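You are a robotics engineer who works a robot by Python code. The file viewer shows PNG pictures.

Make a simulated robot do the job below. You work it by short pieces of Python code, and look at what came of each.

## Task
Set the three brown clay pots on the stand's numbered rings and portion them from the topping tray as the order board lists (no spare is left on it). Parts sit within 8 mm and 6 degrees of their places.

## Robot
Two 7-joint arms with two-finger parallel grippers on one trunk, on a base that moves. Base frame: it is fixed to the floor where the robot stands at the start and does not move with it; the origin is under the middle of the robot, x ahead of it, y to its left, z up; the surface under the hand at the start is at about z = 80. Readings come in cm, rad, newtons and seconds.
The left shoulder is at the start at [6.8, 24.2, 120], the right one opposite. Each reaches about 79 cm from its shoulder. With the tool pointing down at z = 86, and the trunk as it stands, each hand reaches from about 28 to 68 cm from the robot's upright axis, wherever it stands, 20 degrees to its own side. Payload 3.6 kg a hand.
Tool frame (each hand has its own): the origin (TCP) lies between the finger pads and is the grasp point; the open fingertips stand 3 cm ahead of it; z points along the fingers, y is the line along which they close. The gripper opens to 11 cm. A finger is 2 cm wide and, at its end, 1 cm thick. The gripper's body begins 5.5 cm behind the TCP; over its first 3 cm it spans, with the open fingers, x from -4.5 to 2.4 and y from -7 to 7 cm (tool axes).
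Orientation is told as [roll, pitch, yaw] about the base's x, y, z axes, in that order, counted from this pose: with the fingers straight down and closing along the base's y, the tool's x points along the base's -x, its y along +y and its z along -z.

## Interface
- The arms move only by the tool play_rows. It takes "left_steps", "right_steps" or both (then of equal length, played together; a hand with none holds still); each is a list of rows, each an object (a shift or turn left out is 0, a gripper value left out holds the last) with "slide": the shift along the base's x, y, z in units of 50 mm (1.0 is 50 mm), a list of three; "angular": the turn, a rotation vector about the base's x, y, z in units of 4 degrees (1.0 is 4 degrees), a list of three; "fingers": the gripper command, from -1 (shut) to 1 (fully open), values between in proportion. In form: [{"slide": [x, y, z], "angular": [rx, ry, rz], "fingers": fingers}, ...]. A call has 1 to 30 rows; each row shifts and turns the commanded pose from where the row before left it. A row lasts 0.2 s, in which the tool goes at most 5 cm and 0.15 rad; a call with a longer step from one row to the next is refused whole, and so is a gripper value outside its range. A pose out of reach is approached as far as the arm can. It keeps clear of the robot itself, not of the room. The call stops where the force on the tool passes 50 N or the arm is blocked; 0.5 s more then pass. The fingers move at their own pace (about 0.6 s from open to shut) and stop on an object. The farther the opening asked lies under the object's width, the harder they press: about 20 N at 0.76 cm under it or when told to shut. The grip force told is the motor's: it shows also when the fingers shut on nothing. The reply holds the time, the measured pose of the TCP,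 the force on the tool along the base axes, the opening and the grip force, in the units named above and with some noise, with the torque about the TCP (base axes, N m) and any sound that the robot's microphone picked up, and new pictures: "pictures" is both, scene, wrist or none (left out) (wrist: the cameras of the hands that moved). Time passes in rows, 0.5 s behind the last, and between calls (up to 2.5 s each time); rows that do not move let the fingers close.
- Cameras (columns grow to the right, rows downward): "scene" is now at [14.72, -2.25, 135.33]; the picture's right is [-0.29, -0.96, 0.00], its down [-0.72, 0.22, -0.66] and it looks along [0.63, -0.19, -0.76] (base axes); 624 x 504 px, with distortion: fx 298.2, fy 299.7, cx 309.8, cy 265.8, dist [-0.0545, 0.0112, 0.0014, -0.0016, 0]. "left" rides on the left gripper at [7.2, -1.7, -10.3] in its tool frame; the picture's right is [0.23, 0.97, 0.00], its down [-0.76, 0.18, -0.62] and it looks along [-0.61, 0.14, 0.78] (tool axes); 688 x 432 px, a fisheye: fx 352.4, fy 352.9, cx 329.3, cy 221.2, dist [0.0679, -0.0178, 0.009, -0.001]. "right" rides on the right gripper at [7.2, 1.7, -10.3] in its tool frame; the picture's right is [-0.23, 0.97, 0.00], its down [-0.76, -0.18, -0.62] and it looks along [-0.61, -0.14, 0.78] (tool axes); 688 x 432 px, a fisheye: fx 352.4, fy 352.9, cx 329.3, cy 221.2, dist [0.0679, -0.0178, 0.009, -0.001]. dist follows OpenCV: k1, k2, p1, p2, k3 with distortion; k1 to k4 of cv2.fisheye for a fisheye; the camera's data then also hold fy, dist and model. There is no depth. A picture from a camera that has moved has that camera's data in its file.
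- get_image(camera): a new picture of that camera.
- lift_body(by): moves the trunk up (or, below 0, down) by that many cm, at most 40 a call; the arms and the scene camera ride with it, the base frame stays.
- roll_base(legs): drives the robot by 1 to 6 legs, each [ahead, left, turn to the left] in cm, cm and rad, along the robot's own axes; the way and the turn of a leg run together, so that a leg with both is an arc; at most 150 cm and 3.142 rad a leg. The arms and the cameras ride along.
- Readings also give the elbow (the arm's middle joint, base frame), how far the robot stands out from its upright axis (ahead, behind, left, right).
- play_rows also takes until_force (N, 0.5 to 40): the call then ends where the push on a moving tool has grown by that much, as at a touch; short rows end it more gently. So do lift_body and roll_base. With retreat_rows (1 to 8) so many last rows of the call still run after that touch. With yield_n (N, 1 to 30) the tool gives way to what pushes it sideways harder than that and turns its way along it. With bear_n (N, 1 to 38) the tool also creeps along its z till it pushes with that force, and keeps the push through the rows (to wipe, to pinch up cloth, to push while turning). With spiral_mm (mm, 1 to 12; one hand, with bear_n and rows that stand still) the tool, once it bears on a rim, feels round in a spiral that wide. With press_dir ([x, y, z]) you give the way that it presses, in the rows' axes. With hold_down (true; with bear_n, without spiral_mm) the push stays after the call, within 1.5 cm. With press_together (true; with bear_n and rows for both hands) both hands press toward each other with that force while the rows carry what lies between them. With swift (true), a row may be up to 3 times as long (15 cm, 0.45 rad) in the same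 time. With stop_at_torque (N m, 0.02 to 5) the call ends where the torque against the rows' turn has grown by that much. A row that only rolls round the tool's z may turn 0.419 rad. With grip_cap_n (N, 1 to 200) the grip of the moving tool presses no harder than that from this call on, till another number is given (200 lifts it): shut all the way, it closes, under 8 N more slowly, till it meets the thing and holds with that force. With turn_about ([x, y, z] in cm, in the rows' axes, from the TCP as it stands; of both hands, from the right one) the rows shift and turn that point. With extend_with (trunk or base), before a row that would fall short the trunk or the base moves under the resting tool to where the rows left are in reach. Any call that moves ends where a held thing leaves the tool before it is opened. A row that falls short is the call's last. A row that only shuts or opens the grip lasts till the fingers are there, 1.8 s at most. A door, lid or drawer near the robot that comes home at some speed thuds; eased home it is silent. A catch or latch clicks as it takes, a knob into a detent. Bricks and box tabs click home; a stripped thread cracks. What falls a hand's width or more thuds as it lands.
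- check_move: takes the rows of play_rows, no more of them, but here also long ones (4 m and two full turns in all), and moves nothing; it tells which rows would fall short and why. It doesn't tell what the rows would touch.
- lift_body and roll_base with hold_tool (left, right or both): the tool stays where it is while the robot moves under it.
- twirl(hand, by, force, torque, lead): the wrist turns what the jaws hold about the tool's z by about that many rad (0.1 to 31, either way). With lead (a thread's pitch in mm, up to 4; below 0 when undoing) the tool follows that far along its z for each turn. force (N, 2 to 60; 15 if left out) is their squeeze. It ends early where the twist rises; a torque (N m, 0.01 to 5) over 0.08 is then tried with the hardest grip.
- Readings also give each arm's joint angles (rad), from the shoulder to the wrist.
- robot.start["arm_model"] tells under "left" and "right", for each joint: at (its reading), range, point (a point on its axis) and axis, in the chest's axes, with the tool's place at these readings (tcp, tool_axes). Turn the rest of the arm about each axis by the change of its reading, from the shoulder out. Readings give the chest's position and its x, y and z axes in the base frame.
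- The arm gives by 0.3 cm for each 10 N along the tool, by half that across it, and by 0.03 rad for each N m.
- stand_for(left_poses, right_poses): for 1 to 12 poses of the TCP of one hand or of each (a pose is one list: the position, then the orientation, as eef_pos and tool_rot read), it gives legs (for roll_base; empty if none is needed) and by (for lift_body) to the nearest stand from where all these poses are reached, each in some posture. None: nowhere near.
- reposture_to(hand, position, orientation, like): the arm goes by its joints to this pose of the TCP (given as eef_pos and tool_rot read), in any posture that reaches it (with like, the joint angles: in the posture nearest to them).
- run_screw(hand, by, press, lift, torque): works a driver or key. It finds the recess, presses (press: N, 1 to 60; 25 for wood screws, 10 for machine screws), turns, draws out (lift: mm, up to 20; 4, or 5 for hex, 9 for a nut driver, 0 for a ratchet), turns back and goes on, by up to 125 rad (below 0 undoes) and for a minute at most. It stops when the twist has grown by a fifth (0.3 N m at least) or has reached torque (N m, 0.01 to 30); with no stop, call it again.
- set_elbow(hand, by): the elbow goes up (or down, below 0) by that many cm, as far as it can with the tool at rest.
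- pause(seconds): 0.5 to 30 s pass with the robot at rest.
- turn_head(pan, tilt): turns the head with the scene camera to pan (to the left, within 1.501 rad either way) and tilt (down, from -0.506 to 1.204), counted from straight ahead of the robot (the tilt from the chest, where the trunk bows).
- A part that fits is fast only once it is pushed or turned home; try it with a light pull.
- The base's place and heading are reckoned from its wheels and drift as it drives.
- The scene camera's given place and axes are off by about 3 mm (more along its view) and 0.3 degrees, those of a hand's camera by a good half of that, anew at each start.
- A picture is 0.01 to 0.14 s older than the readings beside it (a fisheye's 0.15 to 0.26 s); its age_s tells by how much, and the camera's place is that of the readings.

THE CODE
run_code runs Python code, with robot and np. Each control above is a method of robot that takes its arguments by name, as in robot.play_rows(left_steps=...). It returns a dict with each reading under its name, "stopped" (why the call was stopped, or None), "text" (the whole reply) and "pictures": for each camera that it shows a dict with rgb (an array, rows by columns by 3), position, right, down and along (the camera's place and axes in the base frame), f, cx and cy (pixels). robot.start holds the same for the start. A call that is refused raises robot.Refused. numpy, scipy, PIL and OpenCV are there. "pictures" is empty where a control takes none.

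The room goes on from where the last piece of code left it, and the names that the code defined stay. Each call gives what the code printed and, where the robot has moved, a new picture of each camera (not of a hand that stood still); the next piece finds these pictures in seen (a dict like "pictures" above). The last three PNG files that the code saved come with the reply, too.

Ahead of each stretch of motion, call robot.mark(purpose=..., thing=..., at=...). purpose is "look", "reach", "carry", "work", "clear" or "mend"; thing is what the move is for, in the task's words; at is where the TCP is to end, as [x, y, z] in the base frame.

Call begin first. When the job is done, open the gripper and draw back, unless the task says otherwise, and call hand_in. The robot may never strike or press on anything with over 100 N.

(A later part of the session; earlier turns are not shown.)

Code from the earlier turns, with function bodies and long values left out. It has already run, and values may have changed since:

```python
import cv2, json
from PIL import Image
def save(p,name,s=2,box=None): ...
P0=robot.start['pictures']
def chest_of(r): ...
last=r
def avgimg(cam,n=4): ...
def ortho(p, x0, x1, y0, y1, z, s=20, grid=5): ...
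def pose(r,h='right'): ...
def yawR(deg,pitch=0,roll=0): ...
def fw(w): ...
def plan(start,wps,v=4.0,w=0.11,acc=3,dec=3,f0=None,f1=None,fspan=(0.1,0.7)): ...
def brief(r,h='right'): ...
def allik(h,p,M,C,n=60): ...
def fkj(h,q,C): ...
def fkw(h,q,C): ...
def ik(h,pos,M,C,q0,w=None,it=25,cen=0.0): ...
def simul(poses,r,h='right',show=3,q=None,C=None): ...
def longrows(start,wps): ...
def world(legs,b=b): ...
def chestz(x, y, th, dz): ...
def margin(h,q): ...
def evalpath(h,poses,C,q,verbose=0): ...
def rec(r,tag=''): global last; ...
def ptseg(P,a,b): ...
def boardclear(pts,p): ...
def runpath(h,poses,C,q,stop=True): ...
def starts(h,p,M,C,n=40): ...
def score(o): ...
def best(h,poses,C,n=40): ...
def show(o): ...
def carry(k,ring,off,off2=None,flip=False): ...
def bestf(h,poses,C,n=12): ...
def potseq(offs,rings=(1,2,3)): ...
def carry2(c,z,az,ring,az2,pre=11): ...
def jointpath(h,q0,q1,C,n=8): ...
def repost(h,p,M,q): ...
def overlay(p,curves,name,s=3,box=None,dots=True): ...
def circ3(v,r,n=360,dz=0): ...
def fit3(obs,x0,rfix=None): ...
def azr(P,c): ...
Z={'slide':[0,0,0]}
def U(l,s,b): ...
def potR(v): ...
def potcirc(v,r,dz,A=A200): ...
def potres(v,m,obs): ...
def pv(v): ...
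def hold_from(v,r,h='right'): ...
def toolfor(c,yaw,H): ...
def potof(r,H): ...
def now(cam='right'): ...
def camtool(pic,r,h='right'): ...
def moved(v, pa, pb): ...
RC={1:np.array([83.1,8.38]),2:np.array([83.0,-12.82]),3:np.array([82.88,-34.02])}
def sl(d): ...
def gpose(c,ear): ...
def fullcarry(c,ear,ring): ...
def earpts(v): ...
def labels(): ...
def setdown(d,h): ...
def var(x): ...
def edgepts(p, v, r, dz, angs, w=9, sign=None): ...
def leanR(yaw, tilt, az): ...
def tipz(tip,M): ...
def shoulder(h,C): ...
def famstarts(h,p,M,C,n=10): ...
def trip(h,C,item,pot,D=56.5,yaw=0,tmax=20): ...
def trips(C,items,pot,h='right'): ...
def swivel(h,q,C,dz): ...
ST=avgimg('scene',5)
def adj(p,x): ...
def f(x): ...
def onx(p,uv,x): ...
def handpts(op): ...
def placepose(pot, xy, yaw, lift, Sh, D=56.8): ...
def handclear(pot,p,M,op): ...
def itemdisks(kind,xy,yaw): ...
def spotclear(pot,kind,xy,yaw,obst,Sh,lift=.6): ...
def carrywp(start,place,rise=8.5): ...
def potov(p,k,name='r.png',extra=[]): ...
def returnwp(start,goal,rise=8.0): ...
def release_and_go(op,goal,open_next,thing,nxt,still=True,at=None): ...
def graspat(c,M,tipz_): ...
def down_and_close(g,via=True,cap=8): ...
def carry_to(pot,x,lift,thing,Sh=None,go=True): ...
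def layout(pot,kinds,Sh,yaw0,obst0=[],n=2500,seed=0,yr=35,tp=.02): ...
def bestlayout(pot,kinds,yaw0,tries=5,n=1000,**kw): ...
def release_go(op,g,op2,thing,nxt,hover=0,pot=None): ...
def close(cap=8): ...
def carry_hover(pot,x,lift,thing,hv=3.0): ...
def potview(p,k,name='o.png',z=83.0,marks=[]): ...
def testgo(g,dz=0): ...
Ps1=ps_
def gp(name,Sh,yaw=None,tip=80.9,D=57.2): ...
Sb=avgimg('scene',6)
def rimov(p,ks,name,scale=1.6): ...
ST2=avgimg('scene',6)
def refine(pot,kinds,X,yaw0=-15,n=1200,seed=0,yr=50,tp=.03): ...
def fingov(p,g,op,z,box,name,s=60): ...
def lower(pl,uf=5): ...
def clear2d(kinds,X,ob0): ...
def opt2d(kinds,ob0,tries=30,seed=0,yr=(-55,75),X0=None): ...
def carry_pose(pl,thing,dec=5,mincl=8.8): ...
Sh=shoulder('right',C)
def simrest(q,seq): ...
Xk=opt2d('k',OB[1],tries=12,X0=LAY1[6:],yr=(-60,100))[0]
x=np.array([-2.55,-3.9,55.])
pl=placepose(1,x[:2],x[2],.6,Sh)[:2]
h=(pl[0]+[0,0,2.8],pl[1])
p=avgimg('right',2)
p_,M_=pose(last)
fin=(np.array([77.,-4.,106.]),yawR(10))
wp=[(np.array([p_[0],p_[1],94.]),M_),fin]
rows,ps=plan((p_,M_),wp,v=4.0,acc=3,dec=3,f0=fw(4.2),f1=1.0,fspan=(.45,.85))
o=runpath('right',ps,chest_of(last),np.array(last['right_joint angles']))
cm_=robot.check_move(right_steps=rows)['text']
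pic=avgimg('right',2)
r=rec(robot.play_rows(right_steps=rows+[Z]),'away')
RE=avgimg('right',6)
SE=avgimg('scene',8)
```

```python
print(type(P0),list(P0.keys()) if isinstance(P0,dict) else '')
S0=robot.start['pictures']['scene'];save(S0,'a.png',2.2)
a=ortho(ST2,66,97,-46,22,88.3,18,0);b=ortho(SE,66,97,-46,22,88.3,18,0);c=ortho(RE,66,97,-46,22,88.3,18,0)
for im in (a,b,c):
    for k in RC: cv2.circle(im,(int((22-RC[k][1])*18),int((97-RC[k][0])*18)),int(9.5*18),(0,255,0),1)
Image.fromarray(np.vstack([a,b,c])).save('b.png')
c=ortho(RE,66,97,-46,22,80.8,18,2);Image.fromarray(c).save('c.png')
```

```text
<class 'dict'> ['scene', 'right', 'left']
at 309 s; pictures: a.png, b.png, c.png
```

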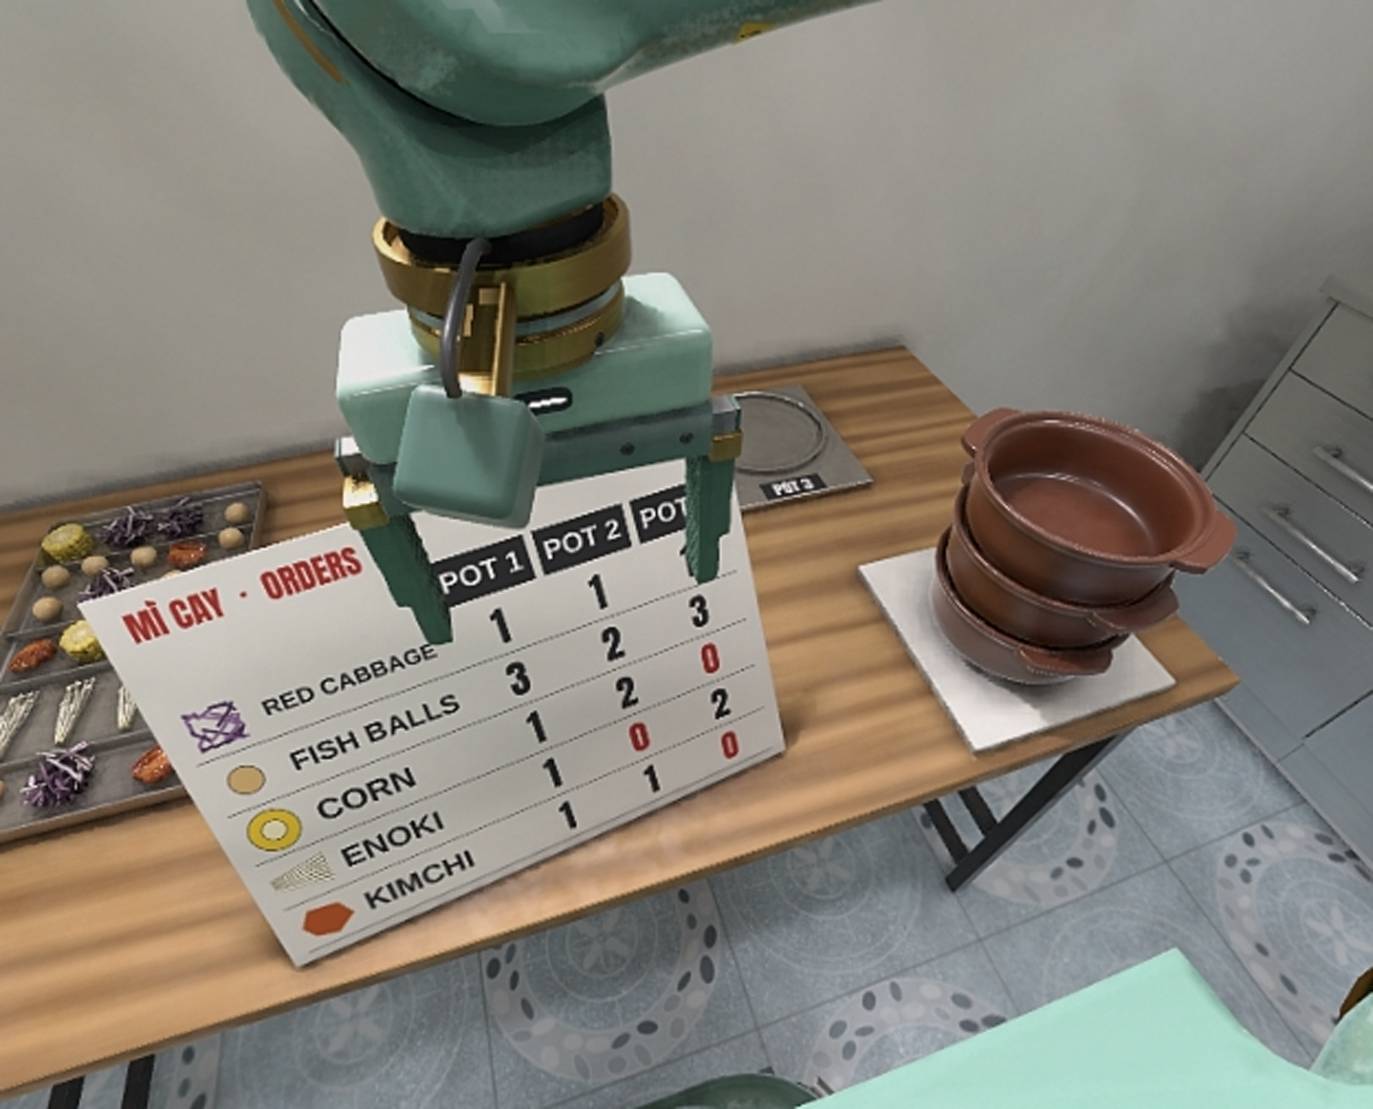

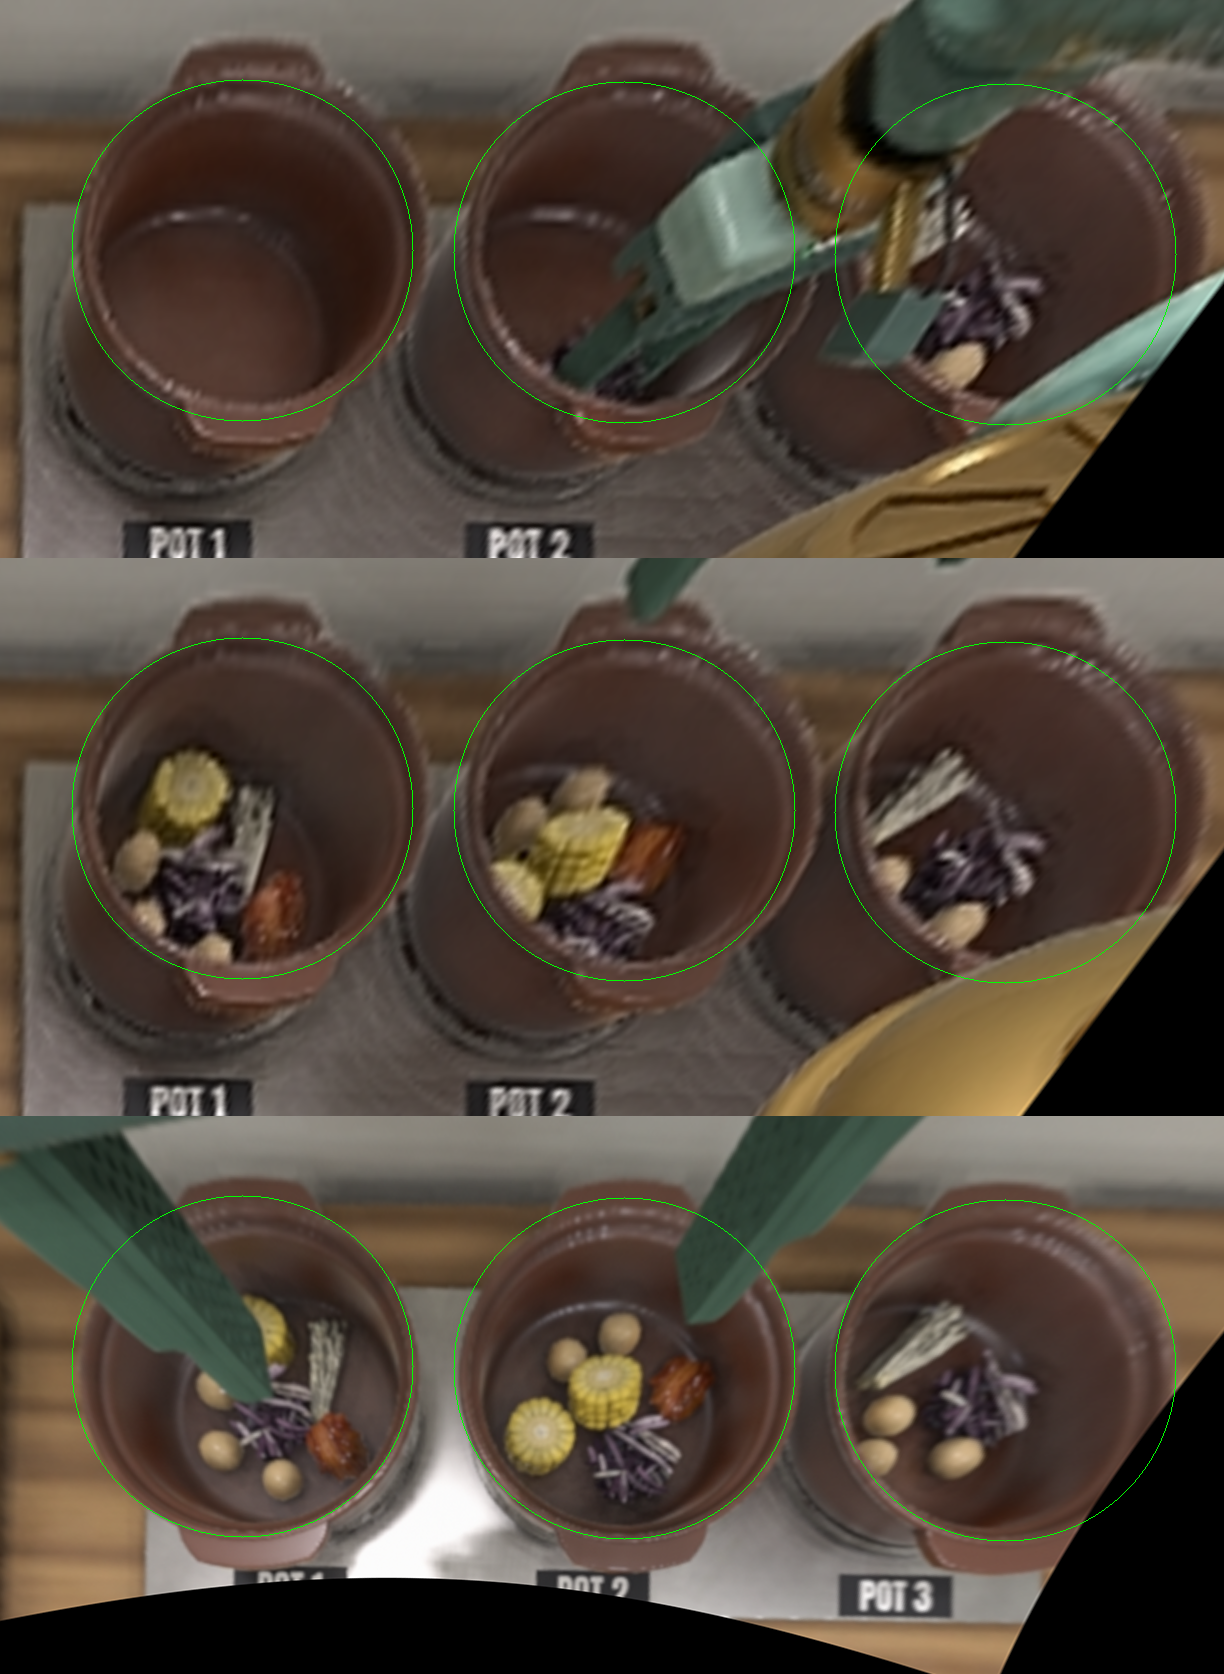

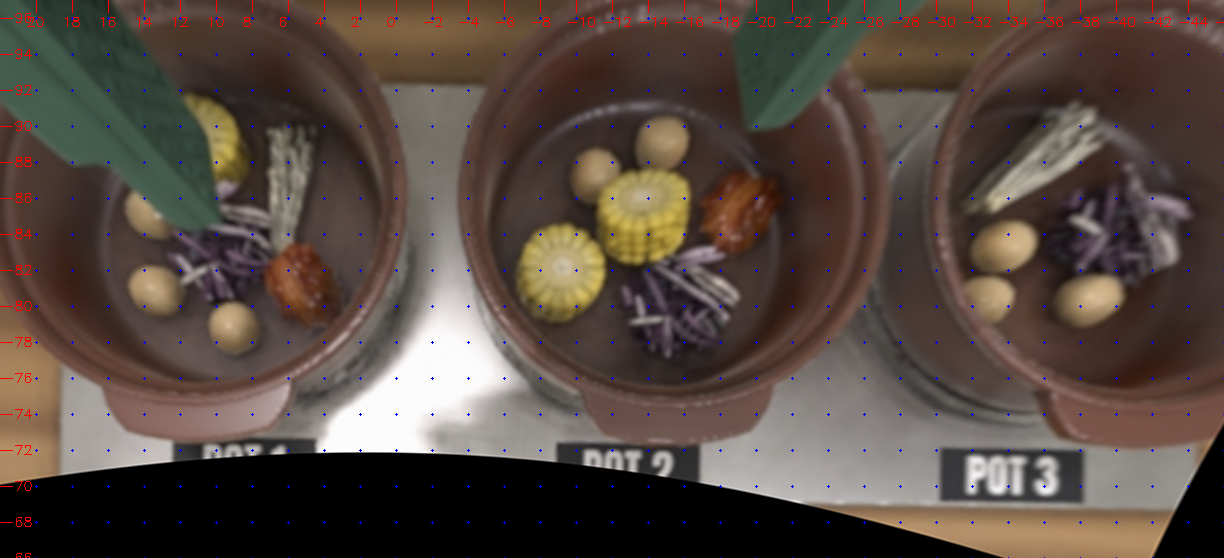

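```python
save(RE,'a.png',8,(20,90,140,215))
print(ST['position'],Ps1['position'],Sb['position'],SE['position'])
a=ortho(ST,66,97,-46,22,88.3,18,0);b=ortho(Ps1,66,97,-46,22,88.3,18,0);c=ortho(Sb,66,97,-46,22,88.3,18,0)
for im in (a,b):
    for k in RC: cv2.circle(im,(int((22-RC[k][1])*18),int((97-RC[k][0])*18)),int(9.5*18),(0,255,0),1)
Image.fromarray(np.vstack([a,b])).save('b.png')
```

```text
[ 29.89  24.2  141.49] [ 29.96  24.23 141.2 ] [ 30.    24.26 141.02] [ 29.79  39.08 141.38]
at 309 s; pictures: a.png, b.png
```

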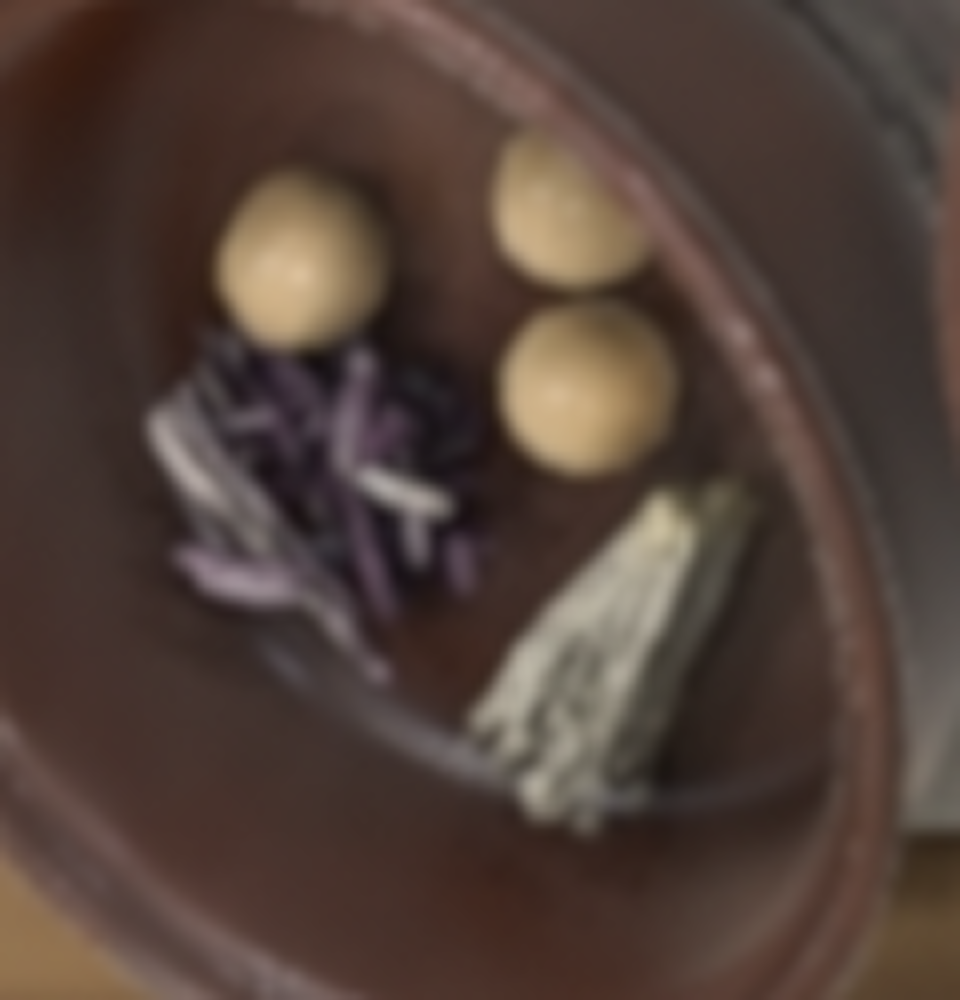

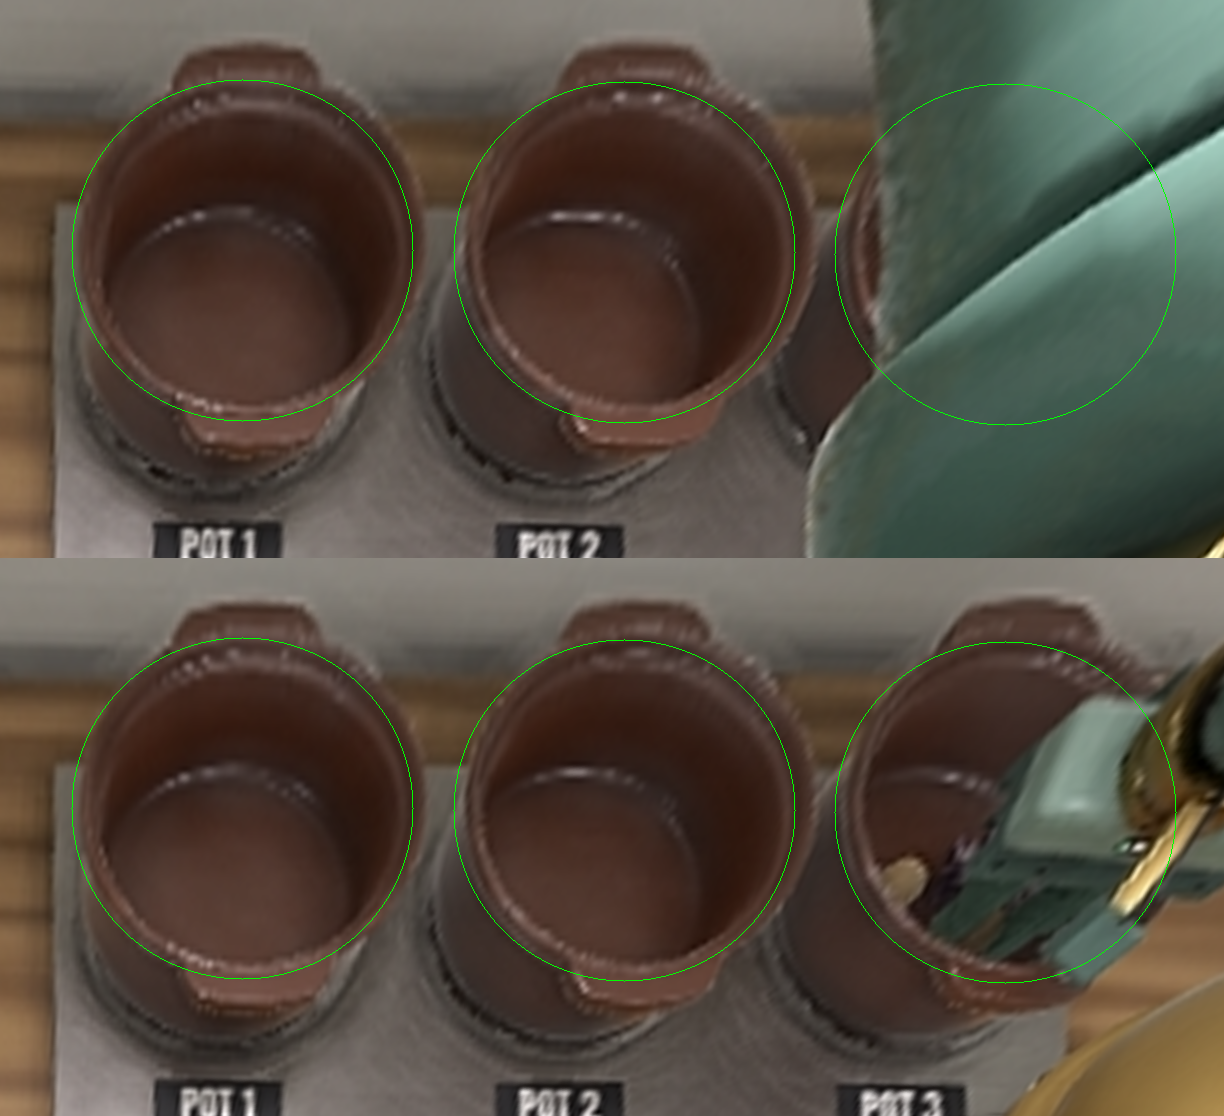

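Request:
hand_in()

```text
Handed in.
```

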